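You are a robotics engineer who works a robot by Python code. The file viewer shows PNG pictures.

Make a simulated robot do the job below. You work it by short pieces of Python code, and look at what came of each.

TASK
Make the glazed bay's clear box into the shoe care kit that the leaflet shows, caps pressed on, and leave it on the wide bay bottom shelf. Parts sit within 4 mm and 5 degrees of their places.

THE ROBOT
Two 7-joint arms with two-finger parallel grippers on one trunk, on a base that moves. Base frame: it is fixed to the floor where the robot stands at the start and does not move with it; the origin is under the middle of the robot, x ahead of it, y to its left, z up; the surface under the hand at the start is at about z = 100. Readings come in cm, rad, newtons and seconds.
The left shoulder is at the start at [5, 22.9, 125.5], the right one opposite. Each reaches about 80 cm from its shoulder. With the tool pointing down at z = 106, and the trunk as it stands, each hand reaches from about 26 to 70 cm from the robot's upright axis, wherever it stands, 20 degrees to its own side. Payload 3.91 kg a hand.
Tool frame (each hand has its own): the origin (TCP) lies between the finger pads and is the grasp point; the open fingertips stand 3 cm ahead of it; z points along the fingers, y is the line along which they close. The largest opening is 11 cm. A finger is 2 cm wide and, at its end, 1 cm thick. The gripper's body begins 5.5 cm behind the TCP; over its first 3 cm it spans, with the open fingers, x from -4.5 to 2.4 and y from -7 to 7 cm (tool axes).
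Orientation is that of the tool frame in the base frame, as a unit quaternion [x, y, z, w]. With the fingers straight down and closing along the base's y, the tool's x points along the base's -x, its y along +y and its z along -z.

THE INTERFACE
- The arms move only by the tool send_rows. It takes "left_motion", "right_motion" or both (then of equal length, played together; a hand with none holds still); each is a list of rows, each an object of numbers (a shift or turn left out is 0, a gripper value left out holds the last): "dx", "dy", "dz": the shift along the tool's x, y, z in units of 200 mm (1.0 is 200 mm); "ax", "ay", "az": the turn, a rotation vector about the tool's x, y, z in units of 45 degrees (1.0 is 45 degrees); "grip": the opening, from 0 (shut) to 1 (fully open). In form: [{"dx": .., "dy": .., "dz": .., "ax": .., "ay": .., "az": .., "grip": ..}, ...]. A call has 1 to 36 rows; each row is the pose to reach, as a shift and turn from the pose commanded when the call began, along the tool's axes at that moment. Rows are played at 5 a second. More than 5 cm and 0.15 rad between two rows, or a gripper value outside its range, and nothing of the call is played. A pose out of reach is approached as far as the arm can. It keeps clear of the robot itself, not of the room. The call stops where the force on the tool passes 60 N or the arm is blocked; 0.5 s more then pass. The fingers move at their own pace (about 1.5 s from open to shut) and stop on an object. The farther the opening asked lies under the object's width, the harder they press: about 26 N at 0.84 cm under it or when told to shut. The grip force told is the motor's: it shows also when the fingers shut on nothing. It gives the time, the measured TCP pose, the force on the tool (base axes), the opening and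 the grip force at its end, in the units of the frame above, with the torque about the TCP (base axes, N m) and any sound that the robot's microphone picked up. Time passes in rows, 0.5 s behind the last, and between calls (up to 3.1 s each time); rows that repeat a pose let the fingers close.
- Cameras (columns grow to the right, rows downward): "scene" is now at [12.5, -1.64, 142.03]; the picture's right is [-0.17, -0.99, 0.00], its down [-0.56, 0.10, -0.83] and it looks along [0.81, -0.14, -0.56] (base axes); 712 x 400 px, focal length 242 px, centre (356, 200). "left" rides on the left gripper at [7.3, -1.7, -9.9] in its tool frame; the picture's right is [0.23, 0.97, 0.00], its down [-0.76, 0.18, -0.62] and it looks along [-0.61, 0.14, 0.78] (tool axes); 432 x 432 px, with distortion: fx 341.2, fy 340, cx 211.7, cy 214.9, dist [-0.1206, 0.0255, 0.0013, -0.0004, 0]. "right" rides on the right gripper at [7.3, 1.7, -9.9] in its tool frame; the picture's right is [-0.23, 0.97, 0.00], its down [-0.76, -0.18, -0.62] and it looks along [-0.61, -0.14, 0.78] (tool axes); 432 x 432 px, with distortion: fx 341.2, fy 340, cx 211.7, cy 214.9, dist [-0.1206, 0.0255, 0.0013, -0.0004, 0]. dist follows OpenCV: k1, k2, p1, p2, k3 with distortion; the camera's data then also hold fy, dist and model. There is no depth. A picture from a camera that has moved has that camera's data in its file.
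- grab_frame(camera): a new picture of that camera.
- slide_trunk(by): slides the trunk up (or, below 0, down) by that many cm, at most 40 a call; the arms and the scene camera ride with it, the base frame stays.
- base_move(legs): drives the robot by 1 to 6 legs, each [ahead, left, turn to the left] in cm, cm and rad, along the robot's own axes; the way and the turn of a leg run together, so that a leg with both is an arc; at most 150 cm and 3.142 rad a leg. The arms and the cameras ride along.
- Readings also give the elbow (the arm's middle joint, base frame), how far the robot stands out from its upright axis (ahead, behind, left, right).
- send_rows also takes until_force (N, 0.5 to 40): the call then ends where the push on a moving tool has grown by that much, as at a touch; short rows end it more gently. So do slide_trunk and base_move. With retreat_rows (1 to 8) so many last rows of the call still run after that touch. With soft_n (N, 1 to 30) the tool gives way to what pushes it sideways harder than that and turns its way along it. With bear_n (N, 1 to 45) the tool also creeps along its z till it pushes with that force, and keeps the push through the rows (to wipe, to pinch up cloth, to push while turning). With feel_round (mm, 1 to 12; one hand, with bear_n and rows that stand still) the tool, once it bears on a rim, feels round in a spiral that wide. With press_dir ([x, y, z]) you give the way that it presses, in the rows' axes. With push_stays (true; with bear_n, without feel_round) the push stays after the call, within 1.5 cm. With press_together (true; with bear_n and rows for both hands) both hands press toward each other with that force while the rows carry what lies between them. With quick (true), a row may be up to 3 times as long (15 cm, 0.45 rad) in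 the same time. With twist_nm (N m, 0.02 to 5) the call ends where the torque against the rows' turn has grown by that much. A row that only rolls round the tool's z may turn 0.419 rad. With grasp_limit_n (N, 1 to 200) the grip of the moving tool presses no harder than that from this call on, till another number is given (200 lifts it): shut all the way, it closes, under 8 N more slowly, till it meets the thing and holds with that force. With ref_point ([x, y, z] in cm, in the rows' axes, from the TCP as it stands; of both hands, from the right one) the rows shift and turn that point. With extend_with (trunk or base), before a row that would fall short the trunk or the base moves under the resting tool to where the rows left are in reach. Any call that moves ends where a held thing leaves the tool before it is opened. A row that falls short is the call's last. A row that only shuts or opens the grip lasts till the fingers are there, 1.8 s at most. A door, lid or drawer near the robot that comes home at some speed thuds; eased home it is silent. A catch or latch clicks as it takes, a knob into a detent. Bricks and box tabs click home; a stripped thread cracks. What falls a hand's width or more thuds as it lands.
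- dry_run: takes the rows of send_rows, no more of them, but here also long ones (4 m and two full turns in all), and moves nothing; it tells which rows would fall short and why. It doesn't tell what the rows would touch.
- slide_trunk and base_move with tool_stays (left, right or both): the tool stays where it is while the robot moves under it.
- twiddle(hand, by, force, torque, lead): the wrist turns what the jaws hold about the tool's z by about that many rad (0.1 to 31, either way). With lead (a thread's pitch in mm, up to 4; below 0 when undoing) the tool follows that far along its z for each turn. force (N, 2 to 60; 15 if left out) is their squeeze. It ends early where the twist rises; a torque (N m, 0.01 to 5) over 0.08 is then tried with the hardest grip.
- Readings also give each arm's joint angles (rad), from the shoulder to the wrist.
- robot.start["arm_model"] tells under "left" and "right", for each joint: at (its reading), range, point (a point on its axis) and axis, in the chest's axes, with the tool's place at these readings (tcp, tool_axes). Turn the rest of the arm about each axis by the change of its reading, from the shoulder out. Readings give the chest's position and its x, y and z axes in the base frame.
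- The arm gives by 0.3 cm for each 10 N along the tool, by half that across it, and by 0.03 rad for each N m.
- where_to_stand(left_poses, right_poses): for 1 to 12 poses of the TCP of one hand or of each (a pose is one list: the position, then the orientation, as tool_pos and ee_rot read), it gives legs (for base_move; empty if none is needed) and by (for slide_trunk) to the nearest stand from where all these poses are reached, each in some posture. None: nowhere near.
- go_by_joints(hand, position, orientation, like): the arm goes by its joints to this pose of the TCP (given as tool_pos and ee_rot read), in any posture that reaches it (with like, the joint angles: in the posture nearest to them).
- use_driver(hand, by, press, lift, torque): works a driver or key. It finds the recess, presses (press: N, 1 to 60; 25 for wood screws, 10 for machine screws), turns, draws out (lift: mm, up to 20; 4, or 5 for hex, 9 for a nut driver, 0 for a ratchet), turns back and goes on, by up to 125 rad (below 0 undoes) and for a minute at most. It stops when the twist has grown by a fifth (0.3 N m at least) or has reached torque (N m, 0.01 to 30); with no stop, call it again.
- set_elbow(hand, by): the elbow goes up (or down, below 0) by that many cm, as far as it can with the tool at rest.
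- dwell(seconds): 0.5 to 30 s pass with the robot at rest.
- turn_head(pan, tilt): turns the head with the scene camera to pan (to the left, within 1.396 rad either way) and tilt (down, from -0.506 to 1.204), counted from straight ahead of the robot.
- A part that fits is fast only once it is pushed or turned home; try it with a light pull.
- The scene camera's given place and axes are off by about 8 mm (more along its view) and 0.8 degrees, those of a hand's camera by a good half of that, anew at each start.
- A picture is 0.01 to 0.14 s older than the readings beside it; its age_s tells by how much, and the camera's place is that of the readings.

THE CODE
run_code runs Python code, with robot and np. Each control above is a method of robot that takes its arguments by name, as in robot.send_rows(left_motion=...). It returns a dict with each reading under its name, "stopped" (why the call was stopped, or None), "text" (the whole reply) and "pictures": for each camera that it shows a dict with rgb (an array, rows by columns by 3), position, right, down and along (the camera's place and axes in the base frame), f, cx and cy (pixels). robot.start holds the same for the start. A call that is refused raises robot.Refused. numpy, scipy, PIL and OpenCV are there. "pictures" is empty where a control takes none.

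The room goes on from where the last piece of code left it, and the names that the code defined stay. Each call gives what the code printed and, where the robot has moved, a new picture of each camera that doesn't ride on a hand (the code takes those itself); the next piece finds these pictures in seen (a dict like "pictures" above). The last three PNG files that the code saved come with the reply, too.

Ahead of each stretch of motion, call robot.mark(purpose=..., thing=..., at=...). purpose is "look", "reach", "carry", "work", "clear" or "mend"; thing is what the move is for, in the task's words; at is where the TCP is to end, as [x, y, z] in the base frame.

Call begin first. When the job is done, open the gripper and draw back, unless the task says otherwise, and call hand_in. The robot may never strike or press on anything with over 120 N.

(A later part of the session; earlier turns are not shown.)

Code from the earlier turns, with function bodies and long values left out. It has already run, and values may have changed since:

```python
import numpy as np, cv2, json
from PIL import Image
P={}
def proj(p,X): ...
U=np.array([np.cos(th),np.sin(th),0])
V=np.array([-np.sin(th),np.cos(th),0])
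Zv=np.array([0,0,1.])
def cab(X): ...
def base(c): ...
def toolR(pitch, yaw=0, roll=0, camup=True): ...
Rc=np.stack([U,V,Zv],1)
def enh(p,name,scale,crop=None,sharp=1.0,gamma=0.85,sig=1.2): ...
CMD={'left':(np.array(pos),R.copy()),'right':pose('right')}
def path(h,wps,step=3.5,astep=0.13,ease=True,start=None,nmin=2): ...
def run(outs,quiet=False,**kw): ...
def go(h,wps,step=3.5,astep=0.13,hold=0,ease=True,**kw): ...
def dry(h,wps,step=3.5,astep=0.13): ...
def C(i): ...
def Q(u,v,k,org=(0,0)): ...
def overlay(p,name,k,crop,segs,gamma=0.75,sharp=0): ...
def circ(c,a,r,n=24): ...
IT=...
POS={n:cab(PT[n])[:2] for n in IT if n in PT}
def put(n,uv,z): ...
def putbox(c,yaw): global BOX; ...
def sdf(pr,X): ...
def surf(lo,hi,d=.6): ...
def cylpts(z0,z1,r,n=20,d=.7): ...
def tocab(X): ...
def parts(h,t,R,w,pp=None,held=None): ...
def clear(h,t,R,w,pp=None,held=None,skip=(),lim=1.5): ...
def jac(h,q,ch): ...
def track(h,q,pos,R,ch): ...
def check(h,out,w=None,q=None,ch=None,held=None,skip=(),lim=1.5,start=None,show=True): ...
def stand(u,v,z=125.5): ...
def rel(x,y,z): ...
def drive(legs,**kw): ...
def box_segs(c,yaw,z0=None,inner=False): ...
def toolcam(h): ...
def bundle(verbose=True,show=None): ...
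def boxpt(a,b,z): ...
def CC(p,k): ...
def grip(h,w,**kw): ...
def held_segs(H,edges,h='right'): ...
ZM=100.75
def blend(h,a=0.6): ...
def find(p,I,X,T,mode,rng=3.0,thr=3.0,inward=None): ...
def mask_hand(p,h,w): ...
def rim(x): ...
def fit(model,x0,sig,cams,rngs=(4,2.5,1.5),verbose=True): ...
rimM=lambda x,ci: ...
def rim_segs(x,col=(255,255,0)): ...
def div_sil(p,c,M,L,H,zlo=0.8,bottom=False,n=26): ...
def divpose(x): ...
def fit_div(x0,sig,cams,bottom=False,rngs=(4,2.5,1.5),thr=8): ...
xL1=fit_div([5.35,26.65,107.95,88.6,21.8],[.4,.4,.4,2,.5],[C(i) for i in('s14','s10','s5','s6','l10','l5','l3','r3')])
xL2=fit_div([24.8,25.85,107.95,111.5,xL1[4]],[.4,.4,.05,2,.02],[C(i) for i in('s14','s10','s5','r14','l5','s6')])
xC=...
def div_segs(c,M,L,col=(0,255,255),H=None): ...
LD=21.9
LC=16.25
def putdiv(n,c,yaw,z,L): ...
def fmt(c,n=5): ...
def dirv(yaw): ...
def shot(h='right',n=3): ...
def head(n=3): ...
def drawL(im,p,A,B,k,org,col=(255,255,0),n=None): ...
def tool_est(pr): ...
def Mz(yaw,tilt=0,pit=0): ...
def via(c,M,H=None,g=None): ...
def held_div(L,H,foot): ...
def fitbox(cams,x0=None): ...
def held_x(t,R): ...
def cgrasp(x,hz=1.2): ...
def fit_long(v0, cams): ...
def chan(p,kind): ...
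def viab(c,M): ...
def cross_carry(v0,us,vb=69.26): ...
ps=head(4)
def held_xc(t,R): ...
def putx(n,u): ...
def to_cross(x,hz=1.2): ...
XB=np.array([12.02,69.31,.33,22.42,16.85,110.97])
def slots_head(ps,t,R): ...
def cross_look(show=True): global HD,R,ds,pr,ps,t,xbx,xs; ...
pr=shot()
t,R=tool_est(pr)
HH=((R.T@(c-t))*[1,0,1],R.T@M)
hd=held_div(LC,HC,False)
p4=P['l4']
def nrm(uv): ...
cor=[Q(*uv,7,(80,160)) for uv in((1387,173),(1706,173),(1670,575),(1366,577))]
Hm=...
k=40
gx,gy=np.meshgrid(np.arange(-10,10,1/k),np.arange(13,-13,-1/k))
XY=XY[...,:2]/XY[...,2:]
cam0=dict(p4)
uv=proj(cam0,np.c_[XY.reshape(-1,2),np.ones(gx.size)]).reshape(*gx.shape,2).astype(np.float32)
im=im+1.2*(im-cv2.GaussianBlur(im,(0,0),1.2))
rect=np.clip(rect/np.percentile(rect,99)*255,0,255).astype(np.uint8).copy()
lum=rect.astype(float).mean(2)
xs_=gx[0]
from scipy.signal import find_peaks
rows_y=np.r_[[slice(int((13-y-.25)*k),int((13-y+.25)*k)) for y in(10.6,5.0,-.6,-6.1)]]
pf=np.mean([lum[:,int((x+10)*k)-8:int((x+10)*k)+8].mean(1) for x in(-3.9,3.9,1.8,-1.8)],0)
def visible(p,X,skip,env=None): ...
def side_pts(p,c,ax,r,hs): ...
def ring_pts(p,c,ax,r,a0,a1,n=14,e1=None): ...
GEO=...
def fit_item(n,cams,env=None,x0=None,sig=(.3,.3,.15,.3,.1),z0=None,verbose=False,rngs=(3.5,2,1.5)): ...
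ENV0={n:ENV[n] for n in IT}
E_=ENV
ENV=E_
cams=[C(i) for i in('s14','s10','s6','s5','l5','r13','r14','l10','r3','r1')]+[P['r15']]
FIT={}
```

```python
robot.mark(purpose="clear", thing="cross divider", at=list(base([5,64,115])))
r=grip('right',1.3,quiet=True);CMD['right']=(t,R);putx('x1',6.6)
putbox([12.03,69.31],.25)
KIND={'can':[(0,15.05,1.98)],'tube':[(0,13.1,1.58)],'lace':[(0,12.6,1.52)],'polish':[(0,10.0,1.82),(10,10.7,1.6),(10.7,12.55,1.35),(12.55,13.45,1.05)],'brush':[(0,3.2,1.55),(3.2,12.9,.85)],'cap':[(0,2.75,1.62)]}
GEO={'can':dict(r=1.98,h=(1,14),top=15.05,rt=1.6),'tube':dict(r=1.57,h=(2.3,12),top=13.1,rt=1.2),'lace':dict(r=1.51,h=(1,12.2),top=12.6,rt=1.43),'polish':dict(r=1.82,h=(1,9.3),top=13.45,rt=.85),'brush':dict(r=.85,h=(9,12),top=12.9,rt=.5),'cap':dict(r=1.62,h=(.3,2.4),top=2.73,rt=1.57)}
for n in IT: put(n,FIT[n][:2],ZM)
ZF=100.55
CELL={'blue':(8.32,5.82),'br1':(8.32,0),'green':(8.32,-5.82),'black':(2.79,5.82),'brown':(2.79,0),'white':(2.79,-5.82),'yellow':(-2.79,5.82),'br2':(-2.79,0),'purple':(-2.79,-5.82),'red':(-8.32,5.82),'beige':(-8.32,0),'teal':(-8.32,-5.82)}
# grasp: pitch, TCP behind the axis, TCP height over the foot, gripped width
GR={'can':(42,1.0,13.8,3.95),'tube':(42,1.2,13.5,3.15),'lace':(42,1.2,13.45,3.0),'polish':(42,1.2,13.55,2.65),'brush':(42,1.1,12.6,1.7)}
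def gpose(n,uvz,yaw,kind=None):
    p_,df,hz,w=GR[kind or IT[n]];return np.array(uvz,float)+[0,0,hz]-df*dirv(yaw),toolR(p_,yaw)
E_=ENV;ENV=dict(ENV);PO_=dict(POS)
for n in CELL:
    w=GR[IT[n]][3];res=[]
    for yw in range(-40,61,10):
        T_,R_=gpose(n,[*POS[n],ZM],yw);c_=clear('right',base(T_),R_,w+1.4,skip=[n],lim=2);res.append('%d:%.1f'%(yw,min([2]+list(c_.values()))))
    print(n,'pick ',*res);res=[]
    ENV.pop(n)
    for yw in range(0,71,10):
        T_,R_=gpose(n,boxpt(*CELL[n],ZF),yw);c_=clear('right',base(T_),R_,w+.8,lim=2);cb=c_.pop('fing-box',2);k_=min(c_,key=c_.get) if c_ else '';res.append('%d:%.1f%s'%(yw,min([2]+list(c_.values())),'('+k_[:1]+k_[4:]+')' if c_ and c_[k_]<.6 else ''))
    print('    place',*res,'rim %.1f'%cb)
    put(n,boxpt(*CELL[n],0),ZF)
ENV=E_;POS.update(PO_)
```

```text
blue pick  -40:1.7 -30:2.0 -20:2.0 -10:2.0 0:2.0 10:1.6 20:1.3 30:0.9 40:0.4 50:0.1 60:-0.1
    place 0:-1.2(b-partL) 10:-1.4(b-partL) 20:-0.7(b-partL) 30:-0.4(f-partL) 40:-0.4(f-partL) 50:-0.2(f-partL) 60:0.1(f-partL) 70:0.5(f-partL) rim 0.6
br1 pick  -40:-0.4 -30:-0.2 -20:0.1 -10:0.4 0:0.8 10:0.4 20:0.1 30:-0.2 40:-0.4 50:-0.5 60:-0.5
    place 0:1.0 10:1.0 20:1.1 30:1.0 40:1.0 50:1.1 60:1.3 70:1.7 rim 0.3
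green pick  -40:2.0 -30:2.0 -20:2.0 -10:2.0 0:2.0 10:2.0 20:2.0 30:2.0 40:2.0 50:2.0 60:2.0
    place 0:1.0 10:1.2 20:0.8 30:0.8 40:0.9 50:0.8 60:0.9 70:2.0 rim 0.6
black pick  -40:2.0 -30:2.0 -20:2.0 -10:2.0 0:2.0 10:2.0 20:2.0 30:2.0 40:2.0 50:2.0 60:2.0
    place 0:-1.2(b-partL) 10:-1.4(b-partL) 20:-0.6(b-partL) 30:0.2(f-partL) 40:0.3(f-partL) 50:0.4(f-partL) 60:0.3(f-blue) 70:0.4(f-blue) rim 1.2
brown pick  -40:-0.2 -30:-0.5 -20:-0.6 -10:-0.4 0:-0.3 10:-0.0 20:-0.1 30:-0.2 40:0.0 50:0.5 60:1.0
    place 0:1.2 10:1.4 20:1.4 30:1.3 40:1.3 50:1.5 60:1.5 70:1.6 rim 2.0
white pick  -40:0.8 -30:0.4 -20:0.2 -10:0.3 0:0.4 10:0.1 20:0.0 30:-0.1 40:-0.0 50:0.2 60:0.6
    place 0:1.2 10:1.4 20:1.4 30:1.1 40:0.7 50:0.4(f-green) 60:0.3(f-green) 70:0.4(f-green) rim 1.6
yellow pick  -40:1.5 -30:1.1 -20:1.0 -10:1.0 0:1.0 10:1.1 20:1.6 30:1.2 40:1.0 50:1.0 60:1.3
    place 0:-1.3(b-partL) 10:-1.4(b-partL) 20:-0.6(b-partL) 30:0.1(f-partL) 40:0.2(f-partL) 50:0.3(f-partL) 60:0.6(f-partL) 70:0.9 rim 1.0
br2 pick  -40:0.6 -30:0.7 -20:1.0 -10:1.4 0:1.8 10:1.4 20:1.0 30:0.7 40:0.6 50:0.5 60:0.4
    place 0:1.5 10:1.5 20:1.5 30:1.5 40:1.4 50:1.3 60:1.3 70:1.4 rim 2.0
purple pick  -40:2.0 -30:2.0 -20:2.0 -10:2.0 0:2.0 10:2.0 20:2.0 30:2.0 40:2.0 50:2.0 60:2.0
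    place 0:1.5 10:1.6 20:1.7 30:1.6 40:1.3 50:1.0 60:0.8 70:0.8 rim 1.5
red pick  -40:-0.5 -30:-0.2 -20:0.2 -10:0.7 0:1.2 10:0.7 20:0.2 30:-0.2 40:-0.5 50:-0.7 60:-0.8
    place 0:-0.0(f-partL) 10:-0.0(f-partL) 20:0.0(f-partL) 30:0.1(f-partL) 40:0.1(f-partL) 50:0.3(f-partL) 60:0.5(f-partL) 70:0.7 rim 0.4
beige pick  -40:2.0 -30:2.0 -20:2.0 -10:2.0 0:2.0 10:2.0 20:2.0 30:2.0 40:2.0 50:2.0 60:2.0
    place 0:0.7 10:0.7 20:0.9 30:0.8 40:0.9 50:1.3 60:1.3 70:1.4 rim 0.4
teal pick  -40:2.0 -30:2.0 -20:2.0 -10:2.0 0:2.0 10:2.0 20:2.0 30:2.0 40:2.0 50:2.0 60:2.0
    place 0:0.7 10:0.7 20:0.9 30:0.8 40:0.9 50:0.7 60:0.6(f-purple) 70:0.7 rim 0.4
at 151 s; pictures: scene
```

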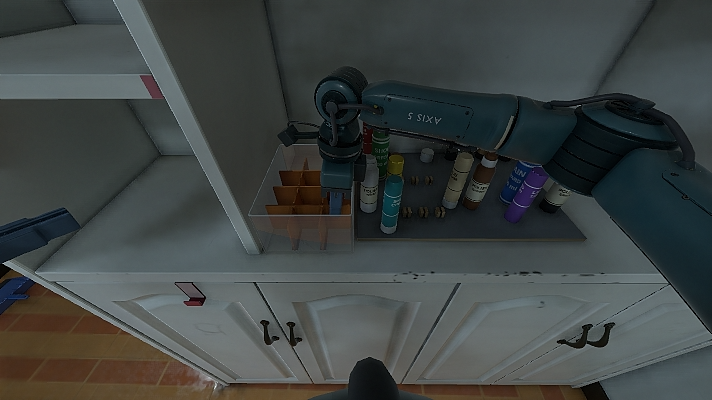

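```python
def item_pts(kind):
    return np.vstack([cylpts(a,b,r_,16,.9) for a,b,r_ in KIND[kind]]+[[[0,0,0]]])
def set_hold(n,yaw,foot,t=None,R=None,kind=None):
    global HH,hd
    if t is None: T_,R=gpose(n,foot,yaw,kind);t=base(T_)
    HH=(R.T@(base(foot)-t),R.T@Mz(yaw));hd=item_pts(kind or IT[n])@HH[1].T+HH[0]
def iv(c,yaw,tilt=0): return via(c,Mz(yaw,0,-tilt))
def pre(n,yaw,back=2.3,up=3.4):
    T_,R_=gpose(n,[*POS[n],ZM],yaw);return (T_-back*dirv(yaw)+[0,0,up],R_,GR[IT[n]][3]+1.5)
def sim(Wlist,held_flags,skips,lim=1.3,step=3.2):
    q=None;st=None;w=None
    for W,hf,sk in zip(Wlist,held_flags,skips):
        o=path('right',W,step=step,start=st);q=check('right',o,w=(hf or w),q=q,start=st,held=hd if hf else None,skip=sk,lim=lim);st=o[-1][:2]
        g=[x[2] for x in o if x[2] is not None];w=g[-1] if g else w
n='blue';yp=10;yq=76
c0=cab(CMD['right'][0])
Wa=[(c0+[0,0,4.2],CMD['right'][1]),([2.5,61,116.5],toolR(70,72)),([3,48,120.3],toolR(52,42),5.5),([7,32,120.3],toolR(42,18)),pre(n,yp)]
Wg=[gpose(n,[*POS[n],ZM],yp)]
set_hold(n,yp,[*POS[n],ZM]);f0=np.array([*POS[n],ZM]);cell=boxpt(*CELL[n],ZF)
Wc=[iv(f0+[.3,.2,2.5],yp+3),iv([18.8,31,106],35,3),iv([18.8,43,108.8],62,14),iv([18.8,56,112.3],76,25),iv([19.3,64.5,112.2],76,25),iv([20.1,71,109.2],76,10),iv(cell+[0,0,8.1],yq)]
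Wd=[iv(cell,yq)]
sim([Wa,Wg,Wc,Wd],[0,0,3.95,3.95],[[],[],[n],[n]])
```

```text
19 rows, ik err 0.02 q end [ 1.46  1.4  -1.27  2.02 -1.89  1.    0.53] elb [-27.39   6.36 125.03] q4 1.45..2.26 q5 -1.89..-1.48 q6 1.00..1.59 q7 -0.29..0.61
    fing-x1 0.5@0, fing-blue 0.6@17, wrist-shelf 1.1@6, fing-L2 1.2@0
3 rows, ik err 0.02 q end [ 1.4   1.34 -1.31  1.96 -1.97  0.92  0.55] elb [-25.62   6.85 124.22] q4 1.96..2.01 q5 -1.97..-1.90 q6 0.92..0.99 q7 0.53..0.55
    fing-blue 0.7@2
20 rows, ik err 0.00 q end [ 1.69 -0.02 -1.39  0.84 -1.21  1.03 -0.53] elb [ -3.76  39.28 129.09] q4 0.84..1.95 q5 -1.93..-0.95 q6 0.80..1.03 q7 -0.82..0.51
    held-box 0.5@19, wrist-shelf 0.5@19, held-L1 0.7@18, fing-partL 0.9@19, held-mat 0.9@0, held-x3 1.0@19, held-beige 1.0@7
4 rows, ik err 0.02 q end [ 1.55  0.01 -1.45  0.92 -1.26  0.9  -0.55] elb [ -3.44  38.25 124.77] q4 0.86..0.92 q5 -1.26..-1.22 q6 0.90..1.01 q7 -0.55..-0.53
    held-box -0.1@3, held-counter 0.2@3, held-L1 0.2@3, held-x3 0.6@0, fing-box 0.6@3, fing-partL 0.9@0
at 151 s; pictures: none, as the robot has not moved
```

```python
GR['can']=(39,1.0,13.7,3.95)
Wa[-1]=pre(n,yp);Wa[-2]=([7,32,120.5],toolR(40,18))
robot.mark(purpose="reach", thing="blue can", at=list(base(gpose(n,[*POS[n],ZM],yp)[0])))
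r=go('right',Wa,step=3.4,astep=.14);blend('right',.6)
def item_segs(n,uvz,col=(255,255,0),M=None):
    g=GEO[IT[n]];M=Rc if M is None else M;c=base(uvz)
    return [(a,b,col) for z_,r_ in((g['top'],g['rt']),(g['h'][0],g['r']),(g['h'][1],g['r'])) for a,b in circ(c+z_*M[:,2],M[:,2],r_)]
def look_item(n,show=True):
    global pr,ps,t,R
    pr=shot();ps=head();t,R=tool_est(pr);g=GEO[IT[n]]
    xa=fit_item(n,[pr],sig=(.25,.25,.02,.03,.02),verbose=True);xb=fit_item(n,[ps],sig=(.15,.25,.05,.03,.05),verbose=True)
    print('model',POS[n])
    if show: overlay(pr,'a.png',2.2,(0,0,432,280),item_segs(n,[*xa[:2],ZM]))
    return xa
xa=look_item(n)
xg=fitbox([ps]);enh(ps,'b.png',7,(230,120,400,260),0,.75)
```

```text
t 155.0 stopped: None
  right [ 11.44  24.33 117.84] pitch 39.1 yaw 9.9 w 5.49 gf 0.1 F(uvz) [-0.82 -0.02 -1.  ] T [-0.02 -0.04 -0.04] q [1.442, 1.431, -1.264, 2.054, -1.937, 0.951, 0.565] elb [-28.33   5.96 124.67]
  > right joints allow a turn about the tool's z of: [2.443, -3.491]
fit [14.69 24.93  1.98 15.05  1.7 ] 27:0.27
fit [14.93 24.85  1.94 15.05  1.6 ] 17:0.36
model [14.89 24.95]
fit [ 12.03  69.32   0.27  22.42  16.92 110.97] 108:0.07
at 155 s; pictures: scene, a.png, b.png
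```

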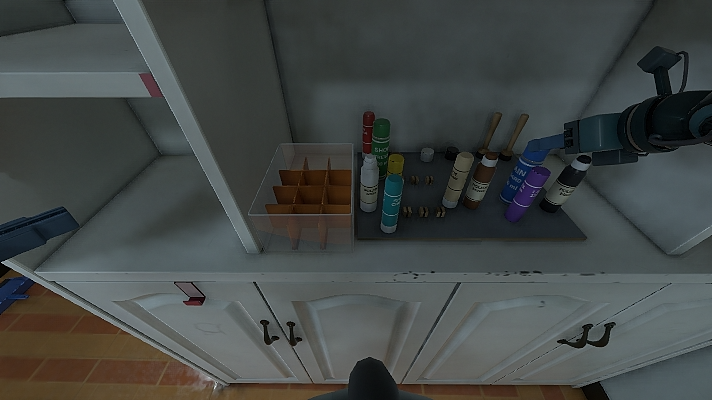

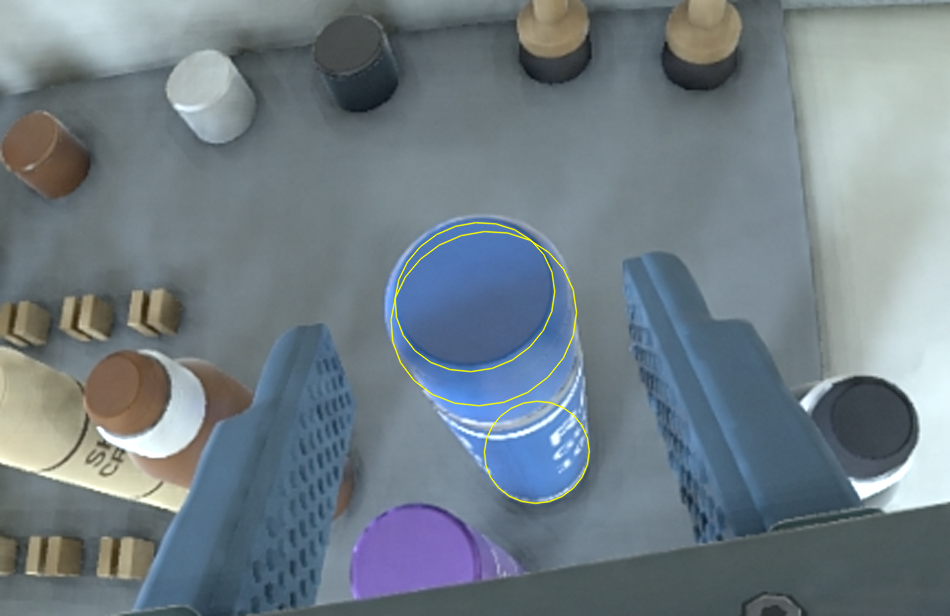

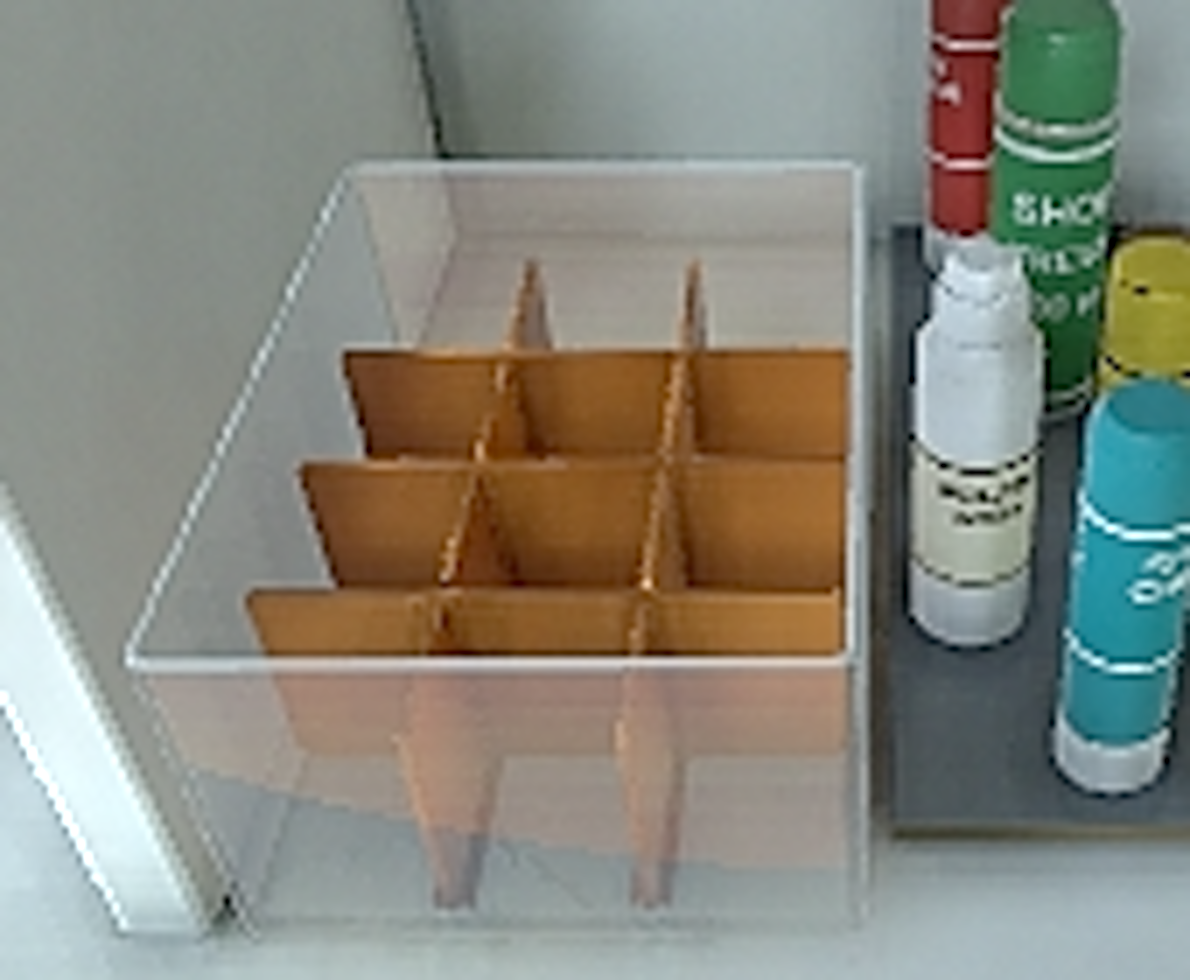

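```python
RING={'can':[(15.05,1.58,0,360),(14.55,1.96,100,260)],'tube':[(13.1,1.22,0,360)],'lace':[(12.57,1.46,0,360)],'polish':[(13.45,.85,0,360),(12.55,1.08,-70,70)],'brush':[(12.55,.8,90,270)],'cap':[(2.7,1.56,0,360)]}
def fit_top(n,p,foot,M=None,sig=(.25,.25,.05),kind=None,verbose=True,sides=True):
    """foot: base-frame point; returns shift along M's x, y and the radius change"""
    kind=kind or IT[n];M=Rc if M is None else M;g=GEO[kind]
    def mod(x,ci):
        c=foot+x[0]*M[:,0]+x[1]*M[:,1];A=[ring_pts(p,c+z_*M[:,2],M[:,2],r_+x[2],a0,a1,30 if a1-a0>300 else 14) for z_,r_,a0,a1 in RING[kind]]
        if sides: A.append(side_pts(p,c,M[:,2],g['r'],np.linspace(g['h'][0]*.3+g['h'][1]*.7-2*(kind!='cap' and kind!='brush'),g['h'][1]-.3,5)))
        return [(np.vstack([a[0] for a in A]),np.vstack([a[1] for a in A]),'rgb','any',None,3)]
    return fit(mod,[0,0,0],sig,[p],(6,3,2),verbose)[0]
def ring_segs(kind,foot,M,col=(255,255,0)): return [(a,b,col) for z_,r_,_,_ in RING[kind] for a,b in circ(foot+z_*M[:,2],M[:,2],r_)]
def locate(n,show=True):
    global pr,t,R
    pr=shot();t,R=tool_est(pr);f_=base([*POS[n],ZM]);x=fit_top(n,pr,f_)
    if show: overlay(pr,'a.png',2.2,(0,0,432,280),ring_segs(IT[n],f_+x[0]*U+x[1]*V,Rc))
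    return x
def take(n,yaw,dx=(0,0),force=14):
    global pr,t,R
    CMD['right']=(t,R);foot=np.array([POS[n][0]+dx[0],POS[n][1]+dx[1],ZM]);T_,R_=gpose(n,foot,yaw)
    r=run({'right':path('right',[(T_,R_)],step=1.9)+[(base(T_),R_,0.0)]},grasp_limit_n=force);blend('right',.5)
    pr=shot();t,R=tool_est(pr);set_hold(n,yaw,foot,t,R);ENV.pop(n,None);inhand(n,'b.png')
def inhand(n,name=None,kind=None):
    global HH,hd
    kind=kind or IT[n];tc,Rt=pr['tool'];f_=tc+Rt@HH[0];M=Rt@HH[1];x=fit_top(n,pr,f_,M,kind=kind,sides=False)
    HH=(HH[0]+x[0]*HH[1][:,0]+x[1]*HH[1][:,1],HH[1]);hd=item_pts(kind)@HH[1].T+HH[0];print('in hand: ahead %.2f left %.2f'%tuple((HH[1].T@HH[0])[:2]))
    if name: overlay(pr,name,2.2,(0,0,432,280),ring_segs(kind,tc+Rt@HH[0],M))
x=fit_top(n,pr,base([*POS[n],ZM]));overlay(pr,'a.png',2.2,(0,0,432,280),ring_segs('can',base([*(POS[n]+x[:2]),ZM]),Rc))
take(n,yp,x[:2]*.7)
```

```text
fit [-0.09 -0.    0.02] 52:0.29
t 157.3 stopped: None
  right [ 13.8   24.77 114.63] pitch 39.1 yaw 9.6 w 3.88 gf 12.6 F(uvz) [ 0.45 -0.5  -0.1 ] T [ 0.   -0.01  0.02] q [1.346, 1.365, -1.288, 1.991, -2.047, 0.866, 0.607] elb [-26.3    6.54 124.41]
  > right joints allow a turn about the tool's z of: [2.443, -3.665]
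fit [0.04 0.05 0.  ] 27:0.25
in hand: ahead 1.04 left 0.03
at 157 s; pictures: scene, a.png, b.png
```

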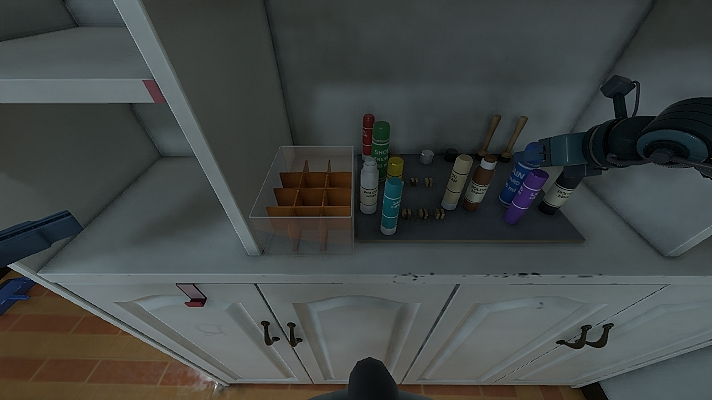

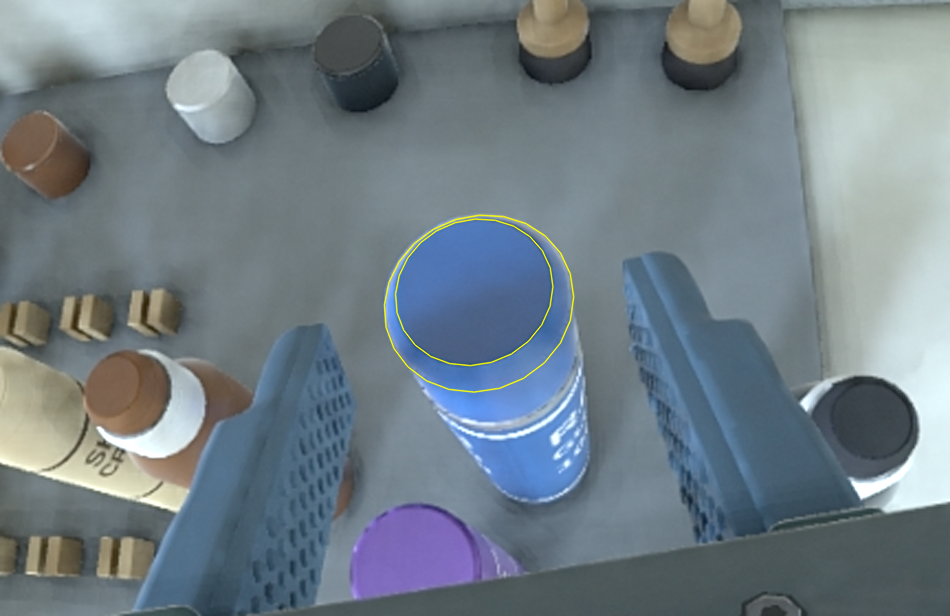

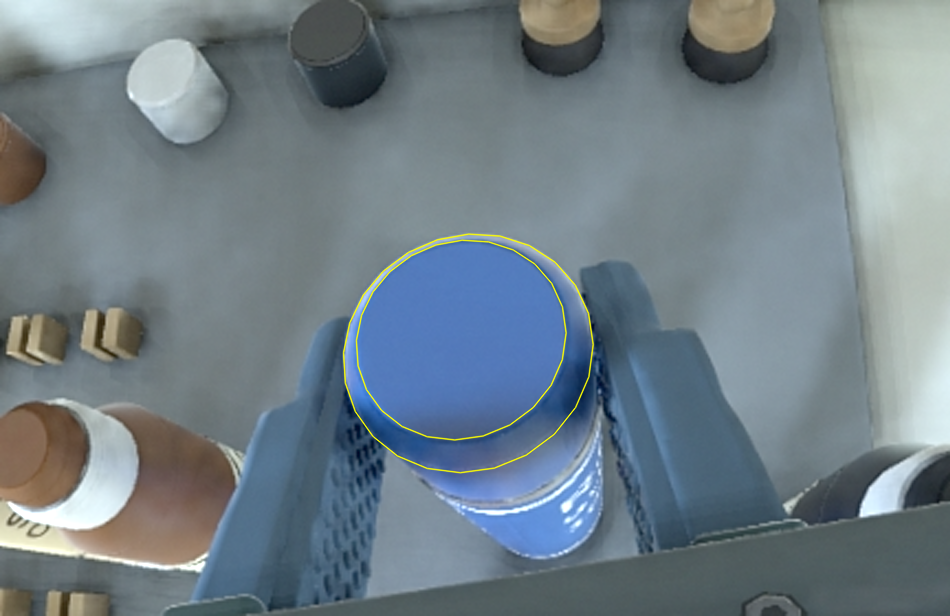

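```python
import inspect
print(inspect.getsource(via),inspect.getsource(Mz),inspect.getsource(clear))
print(ENV.keys())
f0=np.array([*POS[n],ZM]); cell=boxpt(*CELL[n],ZF)
print(n,f0,cell,HH[0],HH[1])
Wc=[iv(f0+[.3,.2,2.5],yp+3),iv([18.8,31,106],35,3),iv([18.8,43,108.8],62,14),iv([18.8,56,112.3],76,25),iv([19.3,64.5,112.2],76,25),iv([20.1,71,109.2],76,10),iv(cell+[0,0,8.0],yq)]
o=path('right',Wc,step=3.2);q=check('right',o,held=hd,lim=1.5)
print(dry({'right':o}) if False else '')
```

```text
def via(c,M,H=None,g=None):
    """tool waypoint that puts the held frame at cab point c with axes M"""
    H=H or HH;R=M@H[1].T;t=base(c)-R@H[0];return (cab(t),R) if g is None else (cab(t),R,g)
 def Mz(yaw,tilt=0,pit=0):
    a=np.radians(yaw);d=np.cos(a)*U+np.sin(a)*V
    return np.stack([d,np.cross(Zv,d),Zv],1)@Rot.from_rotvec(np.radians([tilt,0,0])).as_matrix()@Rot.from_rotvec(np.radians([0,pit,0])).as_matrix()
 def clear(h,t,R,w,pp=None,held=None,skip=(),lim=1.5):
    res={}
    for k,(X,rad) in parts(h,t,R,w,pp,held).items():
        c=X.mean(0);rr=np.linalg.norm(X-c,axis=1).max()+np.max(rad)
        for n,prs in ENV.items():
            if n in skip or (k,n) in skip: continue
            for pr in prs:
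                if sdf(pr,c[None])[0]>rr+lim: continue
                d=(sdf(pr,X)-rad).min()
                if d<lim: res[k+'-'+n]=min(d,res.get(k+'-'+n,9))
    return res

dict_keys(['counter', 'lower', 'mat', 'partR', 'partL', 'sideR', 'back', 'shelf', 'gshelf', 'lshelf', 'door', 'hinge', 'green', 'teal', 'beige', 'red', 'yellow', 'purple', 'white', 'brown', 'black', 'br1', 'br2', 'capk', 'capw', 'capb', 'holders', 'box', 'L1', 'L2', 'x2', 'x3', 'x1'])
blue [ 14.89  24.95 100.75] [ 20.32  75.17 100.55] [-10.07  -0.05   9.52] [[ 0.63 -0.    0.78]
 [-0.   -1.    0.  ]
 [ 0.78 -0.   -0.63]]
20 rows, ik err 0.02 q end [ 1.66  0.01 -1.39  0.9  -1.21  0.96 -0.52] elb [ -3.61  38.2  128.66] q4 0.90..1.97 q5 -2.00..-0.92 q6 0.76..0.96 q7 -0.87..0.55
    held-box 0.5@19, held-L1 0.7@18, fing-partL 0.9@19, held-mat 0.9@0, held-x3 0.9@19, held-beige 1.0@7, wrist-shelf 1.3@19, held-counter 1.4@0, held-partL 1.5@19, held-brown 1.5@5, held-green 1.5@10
at 157 s; pictures: none, as the robot has not moved
```

```python
Tend=iv(cell,yq)[0]
robot.mark(purpose="carry",thing="blue can",at=list(map(float,base(Tend))))
r=run({'right':o});blend('right',.5)
pr=shot();t,R=tool_est(pr)
inhand(n,'b.png')
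ft=cab(t+R@HH[0]);print('foot',ft,'axis',Rc.T@(R@HH[1][:,2]),'cell',cell)
overlay(pr,'a.png',2,(0,0,432,432),rim_segs(XB) if False else [])
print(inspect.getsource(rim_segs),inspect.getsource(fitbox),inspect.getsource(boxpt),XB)
```

```text
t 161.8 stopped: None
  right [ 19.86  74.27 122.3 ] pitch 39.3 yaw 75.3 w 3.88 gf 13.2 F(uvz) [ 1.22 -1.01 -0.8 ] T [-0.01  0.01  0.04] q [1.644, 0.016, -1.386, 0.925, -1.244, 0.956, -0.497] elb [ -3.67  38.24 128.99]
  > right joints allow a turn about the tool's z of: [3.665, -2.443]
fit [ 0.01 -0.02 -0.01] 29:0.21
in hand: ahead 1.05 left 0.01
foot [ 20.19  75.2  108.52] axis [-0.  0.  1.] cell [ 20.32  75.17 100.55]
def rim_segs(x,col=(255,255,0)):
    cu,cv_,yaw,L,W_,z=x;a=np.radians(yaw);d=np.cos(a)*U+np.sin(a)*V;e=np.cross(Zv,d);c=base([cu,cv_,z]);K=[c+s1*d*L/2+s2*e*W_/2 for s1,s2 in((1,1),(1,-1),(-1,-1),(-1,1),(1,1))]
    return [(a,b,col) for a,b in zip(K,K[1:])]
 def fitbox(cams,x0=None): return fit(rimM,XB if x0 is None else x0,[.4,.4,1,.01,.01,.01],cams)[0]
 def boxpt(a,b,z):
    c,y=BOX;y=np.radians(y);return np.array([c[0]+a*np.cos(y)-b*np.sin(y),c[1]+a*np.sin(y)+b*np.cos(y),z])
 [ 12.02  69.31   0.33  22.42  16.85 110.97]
at 162 s; pictures: scene, b.png, a.png
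```

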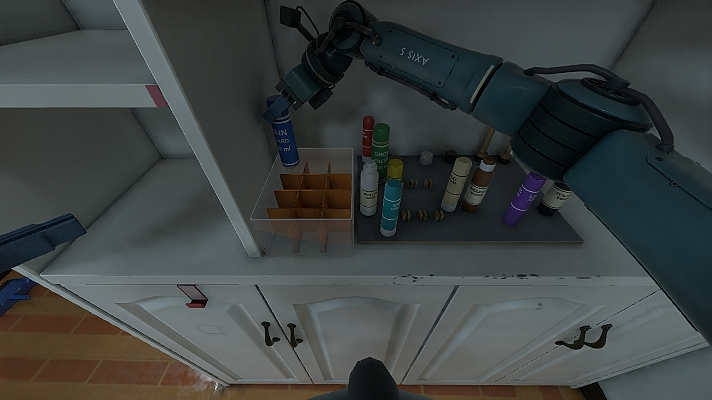

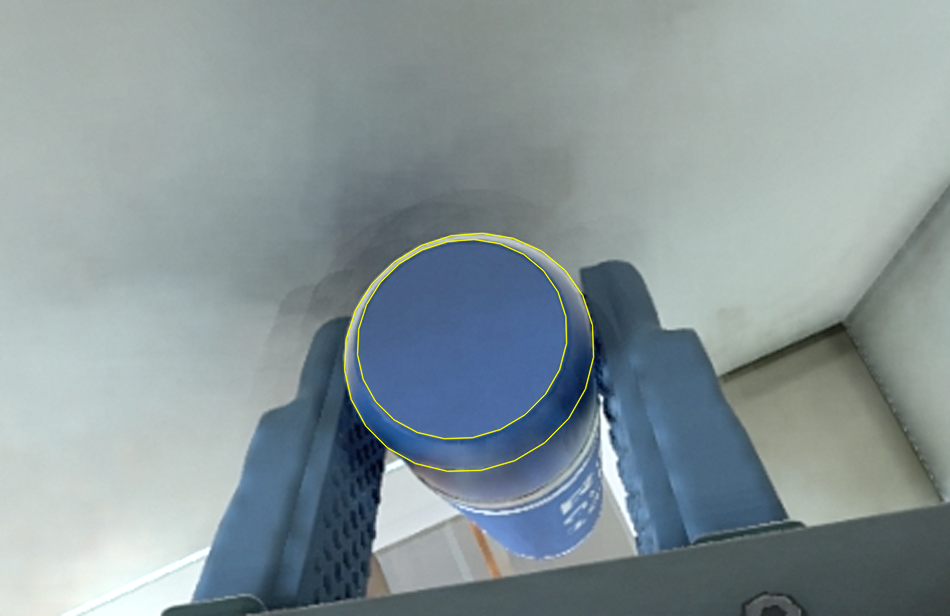

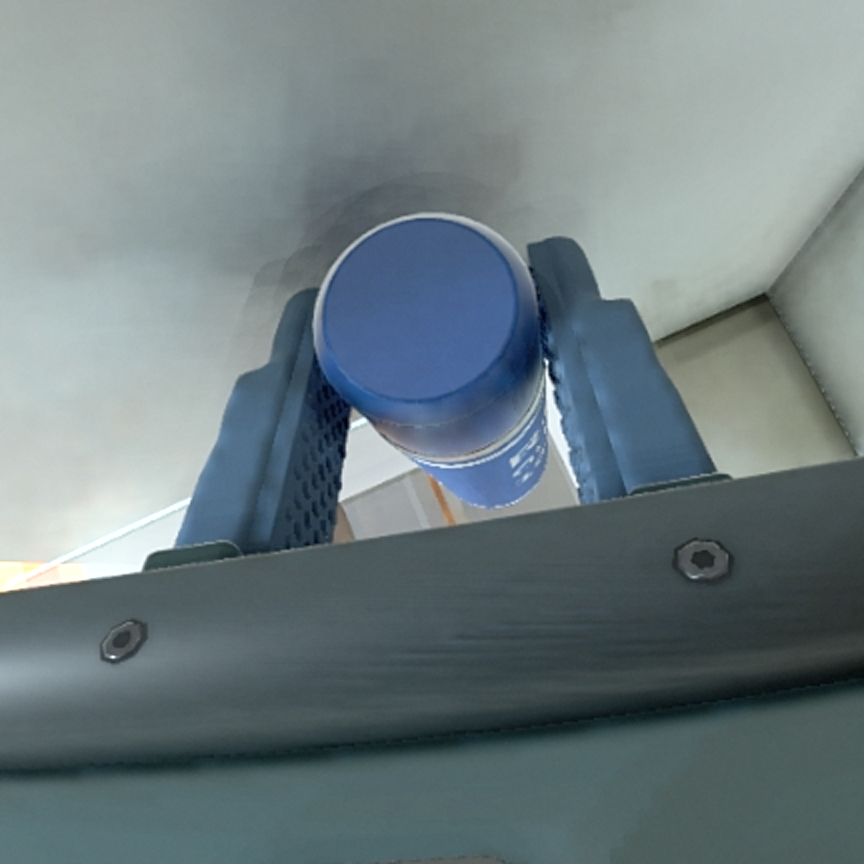

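```python
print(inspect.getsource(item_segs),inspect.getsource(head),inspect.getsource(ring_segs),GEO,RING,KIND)
ph=head()
def cyl_segs(foot,M,kind,col=(255,255,0)):
    S=[]
    for a,b,r_ in KIND[kind]:
        for z_ in (a,b):
            K=[foot+z_*M[:,2]+r_*(np.cos(x)*M[:,0]+np.sin(x)*M[:,1]) for x in np.linspace(0,2*np.pi,25)]
            S+=[(p_,q_,col) for p_,q_ in zip(K,K[1:])]
    return S
fo=t+R@HH[0];M=R@HH[1]
overlay(ph,'a.png',6,(235,85,385,265),cyl_segs(fo,M,'can')+rim_segs(XB))
overlay(pr,'b.png',3,(60,80,380,320),cyl_segs(fo,M,'can')+rim_segs(XB))
```

```text
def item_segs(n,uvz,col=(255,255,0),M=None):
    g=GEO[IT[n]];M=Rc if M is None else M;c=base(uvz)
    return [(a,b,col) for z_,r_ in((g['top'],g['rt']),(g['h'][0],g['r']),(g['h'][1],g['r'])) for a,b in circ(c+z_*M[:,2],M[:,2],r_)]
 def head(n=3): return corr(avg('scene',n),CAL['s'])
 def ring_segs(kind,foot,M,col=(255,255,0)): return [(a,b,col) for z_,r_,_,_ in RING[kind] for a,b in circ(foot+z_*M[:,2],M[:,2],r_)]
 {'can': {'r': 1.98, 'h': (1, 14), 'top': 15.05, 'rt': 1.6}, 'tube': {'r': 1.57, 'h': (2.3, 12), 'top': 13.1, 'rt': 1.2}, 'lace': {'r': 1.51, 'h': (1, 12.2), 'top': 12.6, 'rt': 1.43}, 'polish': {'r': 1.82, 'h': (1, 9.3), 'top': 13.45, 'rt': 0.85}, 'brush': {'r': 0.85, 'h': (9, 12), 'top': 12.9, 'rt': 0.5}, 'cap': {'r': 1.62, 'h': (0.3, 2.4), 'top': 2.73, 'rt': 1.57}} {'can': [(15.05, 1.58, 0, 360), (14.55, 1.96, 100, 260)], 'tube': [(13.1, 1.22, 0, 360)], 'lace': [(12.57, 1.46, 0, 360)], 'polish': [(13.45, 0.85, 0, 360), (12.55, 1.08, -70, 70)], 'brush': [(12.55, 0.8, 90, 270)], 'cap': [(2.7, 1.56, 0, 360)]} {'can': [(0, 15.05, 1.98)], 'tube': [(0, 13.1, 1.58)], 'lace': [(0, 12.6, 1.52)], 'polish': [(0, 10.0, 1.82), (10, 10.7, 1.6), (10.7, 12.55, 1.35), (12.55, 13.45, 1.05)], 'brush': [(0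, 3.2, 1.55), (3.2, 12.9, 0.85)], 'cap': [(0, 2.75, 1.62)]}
at 162 s; pictures: a.png, b.png
```

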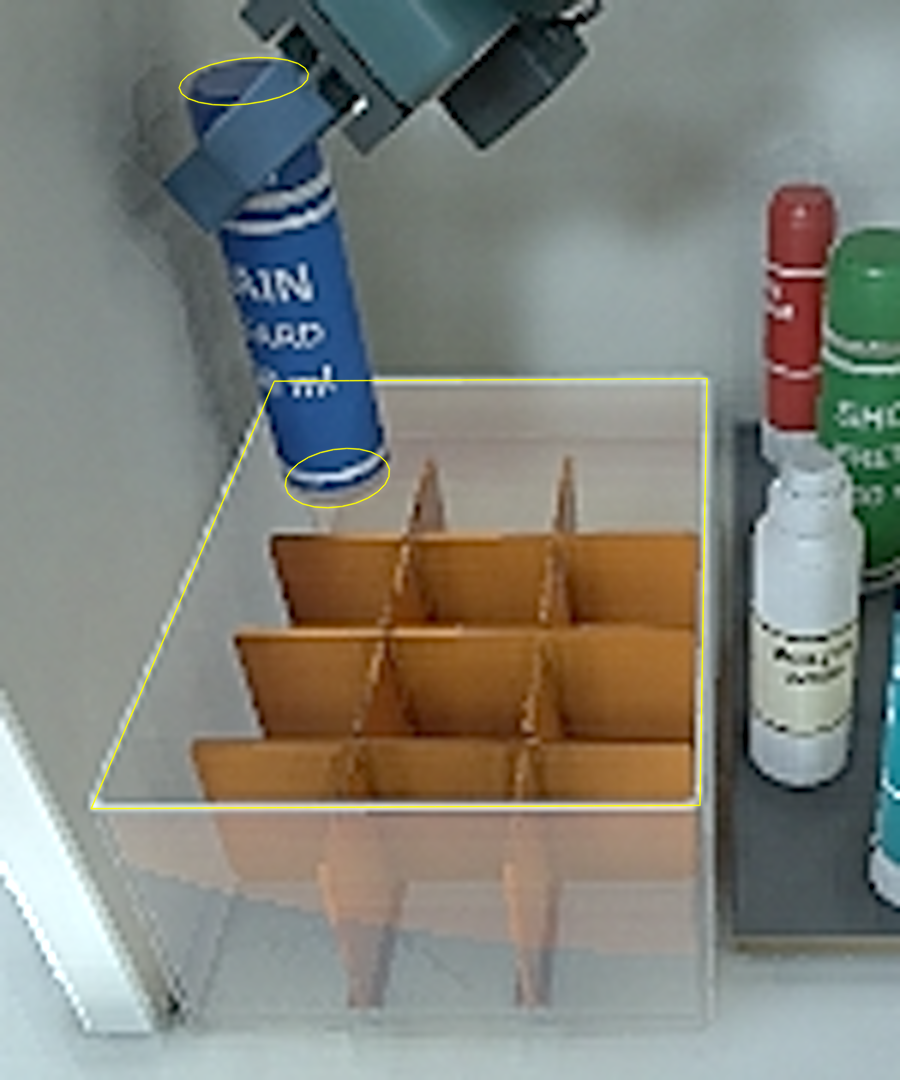

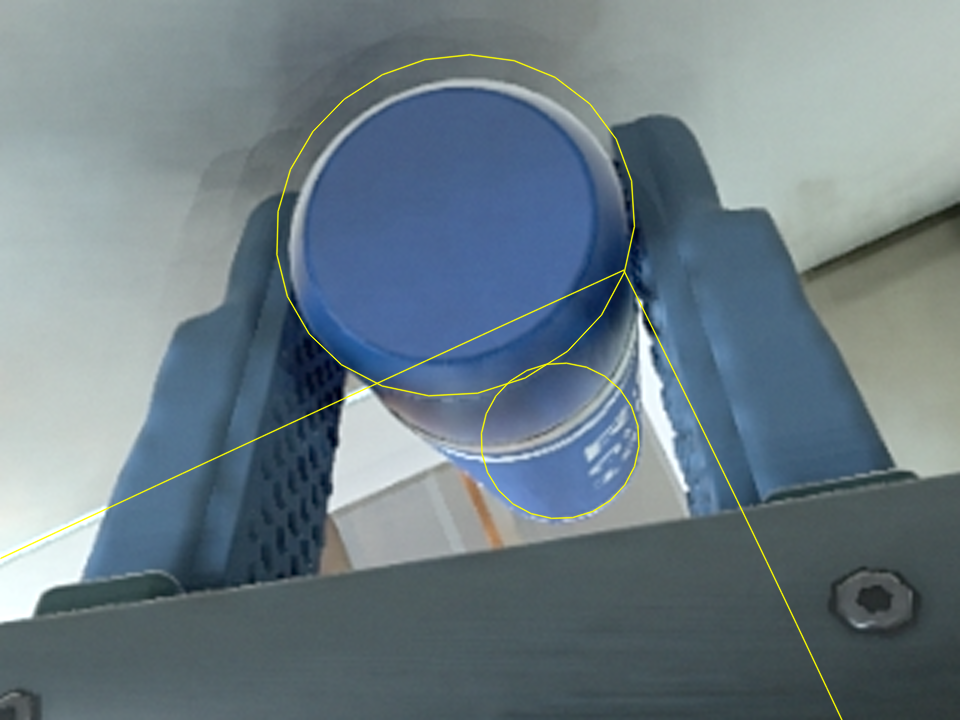

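```python
def lower(n,yq,uf=3.5,extra=0.15,off=(0,0)):
    global pr,t,R
    CMD['right']=(t,R);cell=boxpt(*CELL[n],ZF)+[off[0],off[1],0]
    W=[iv(cell+[0,0,6.8],yq),iv(cell-[0,0,extra],yq)]
    r=go('right',W,step=1.6,until_force=uf);blend('right',.5)
    pr=shot();t,R=tool_est(pr);inhand(n,'b.png')
    print('foot',cab(t+R@HH[0]),'axis',Rc.T@(R@HH[1][:,2]),'cell',cell)
    return r
r=lower(n,yq)
ph=head();overlay(ph,'a.png',6,(235,85,385,265),cyl_segs(t+R@HH[0],R@HH[1],'can')+rim_segs(XB))
```

```text
t 165.5 stopped: None
  right [ 20.18  74.16 114.14] pitch 39.0 yaw 75.8 w 3.88 gf 12.2 F(uvz) [-0.18  0.26 -0.4 ] T [-0.01 -0.03 -0.02] q [1.497, 0.035, -1.422, 0.955, -1.283, 0.846, -0.572] elb [ -3.1   37.75 123.91]
  > right joints allow a turn about the tool's z of: [4.363, -2.443]
fit [-0.    0.01 -0.01] 31:0.15
in hand: ahead 1.04 left 0.02
foot [ 20.44  75.19 100.34] axis [-0. -0.  1.] cell [ 20.32  75.17 100.55]
at 166 s; pictures: scene, b.png, a.png
```

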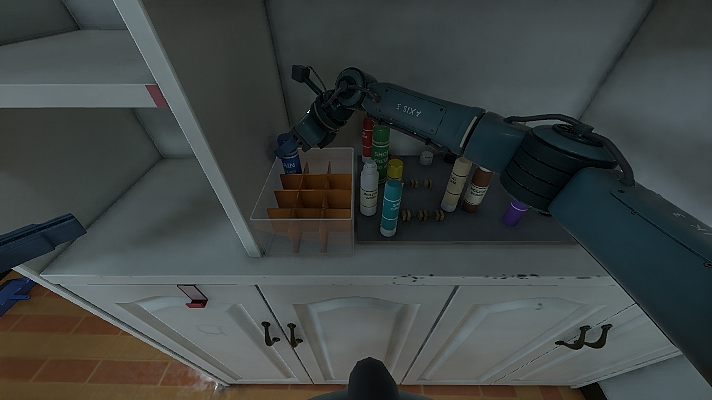

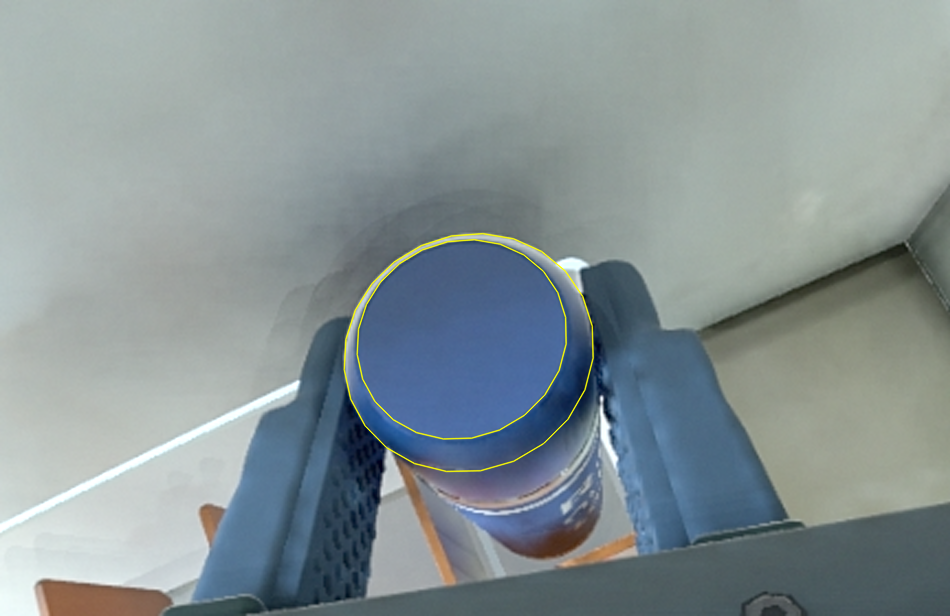

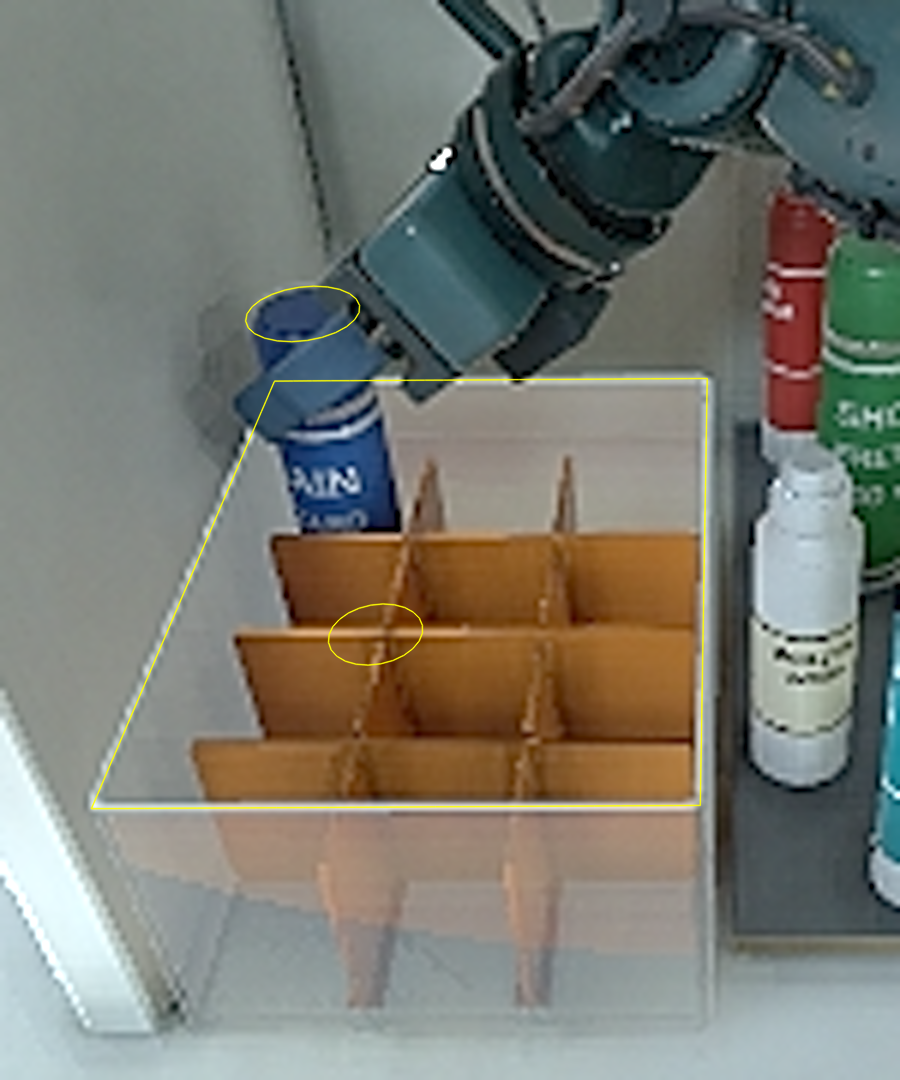

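```python
CMD['right']=(t,R)
r=go('right',[iv(cell-[0,0,0.75],yq)],step=0.25,until_force=2.5,ease=False);blend('right',.5)
print(r['text'])
pr=shot();t,R=tool_est(pr);inhand(n,'b.png')
print('foot',cab(t+R@HH[0]),'axis',Rc.T@(R@HH[1][:,2]),'cell',cell)
```

```text
t 166.6 stopped: stopped in row 3 (right hand): the force on the tool changed by as much as was asked; the commanded pose now lies on the row's line, as far along as the tool got
  right [ 20.11  74.17 114.02] pitch 39.0 yaw 75.8 w 3.88 gf 12.3 F(uvz) [ 1.29 -0.16  0.4 ] T [ 0.02  0.01 -0.01] q [1.496, 0.035, -1.422, 0.955, -1.283, 0.846, -0.572] elb [ -3.1   37.75 123.91]
  > right joints allow a turn about the tool's z of: [4.363, -2.443]
  > stopped in row 3 (right hand): the force on the tool changed by as much as was asked; the commanded pose now lies on the row's line, as far along as the tool got
t: 166.6
left_tool_pos: [67.93, 80.04, 119.16]
left_ee_rot: [0.688, -0.312, 0.597, 0.269]
left_force: [0.4, -0.1, -0.1]
left_ft_torque: [0.06, -0.01, 0.02]
left_width: 0.53
left_grip_force: 0.0
left_joint angles: [0.986, 2.327, -1.501, 2.416, 0.621, 0.59, -2.365]
left_elbow: [30.9, 101.95, 137.13]
right_tool_pos: [90.51, 51.83, 114.02]
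right_ee_rot: [0.779, 0.455, 0.373, -0.215]
right_force: [1.2, -0.5, 0.4]
right_ft_torque: [0.02, 0.0, -0.01]
right_width: 3.88
right_grip_force: 12.3
right_joint angles: [1.496, 0.035, -1.422, 0.955, -1.283, 0.846, -0.572]
right_elbow: [58.37, 22.99, 123.91]
right joints allow a turn about the tool's z of: [4.363, -2.443]
trunk travel left (down, up): [-48.1, 2.2]
robot x, y, heading: [29.22, 53.41, -0.273]
stands out: [64.3, 29.5, 52.8, 29.5]
chest position: [29.16, 53.58, 126.04]
chest axes: [[0.9634, -0.2681, 0.0], [0.2681, 0.9634, 0.0], [0.0, 0.0, 1.0]]
head pan, tilt: [0.002, 0.75]
stopped in row 3 (right hand): the force on the tool changed by as much as was asked; the commanded pose now lies on the row's line, as far along as the tool got
fit [-0.   -0.   -0.01] 30:0.15
in hand: ahead 1.04 left 0.02
foot [ 20.41  75.21 100.24] axis [-0. -0.  1.] cell [ 20.32  75.17 100.55]
at 167 s; pictures: scene, b.png
```

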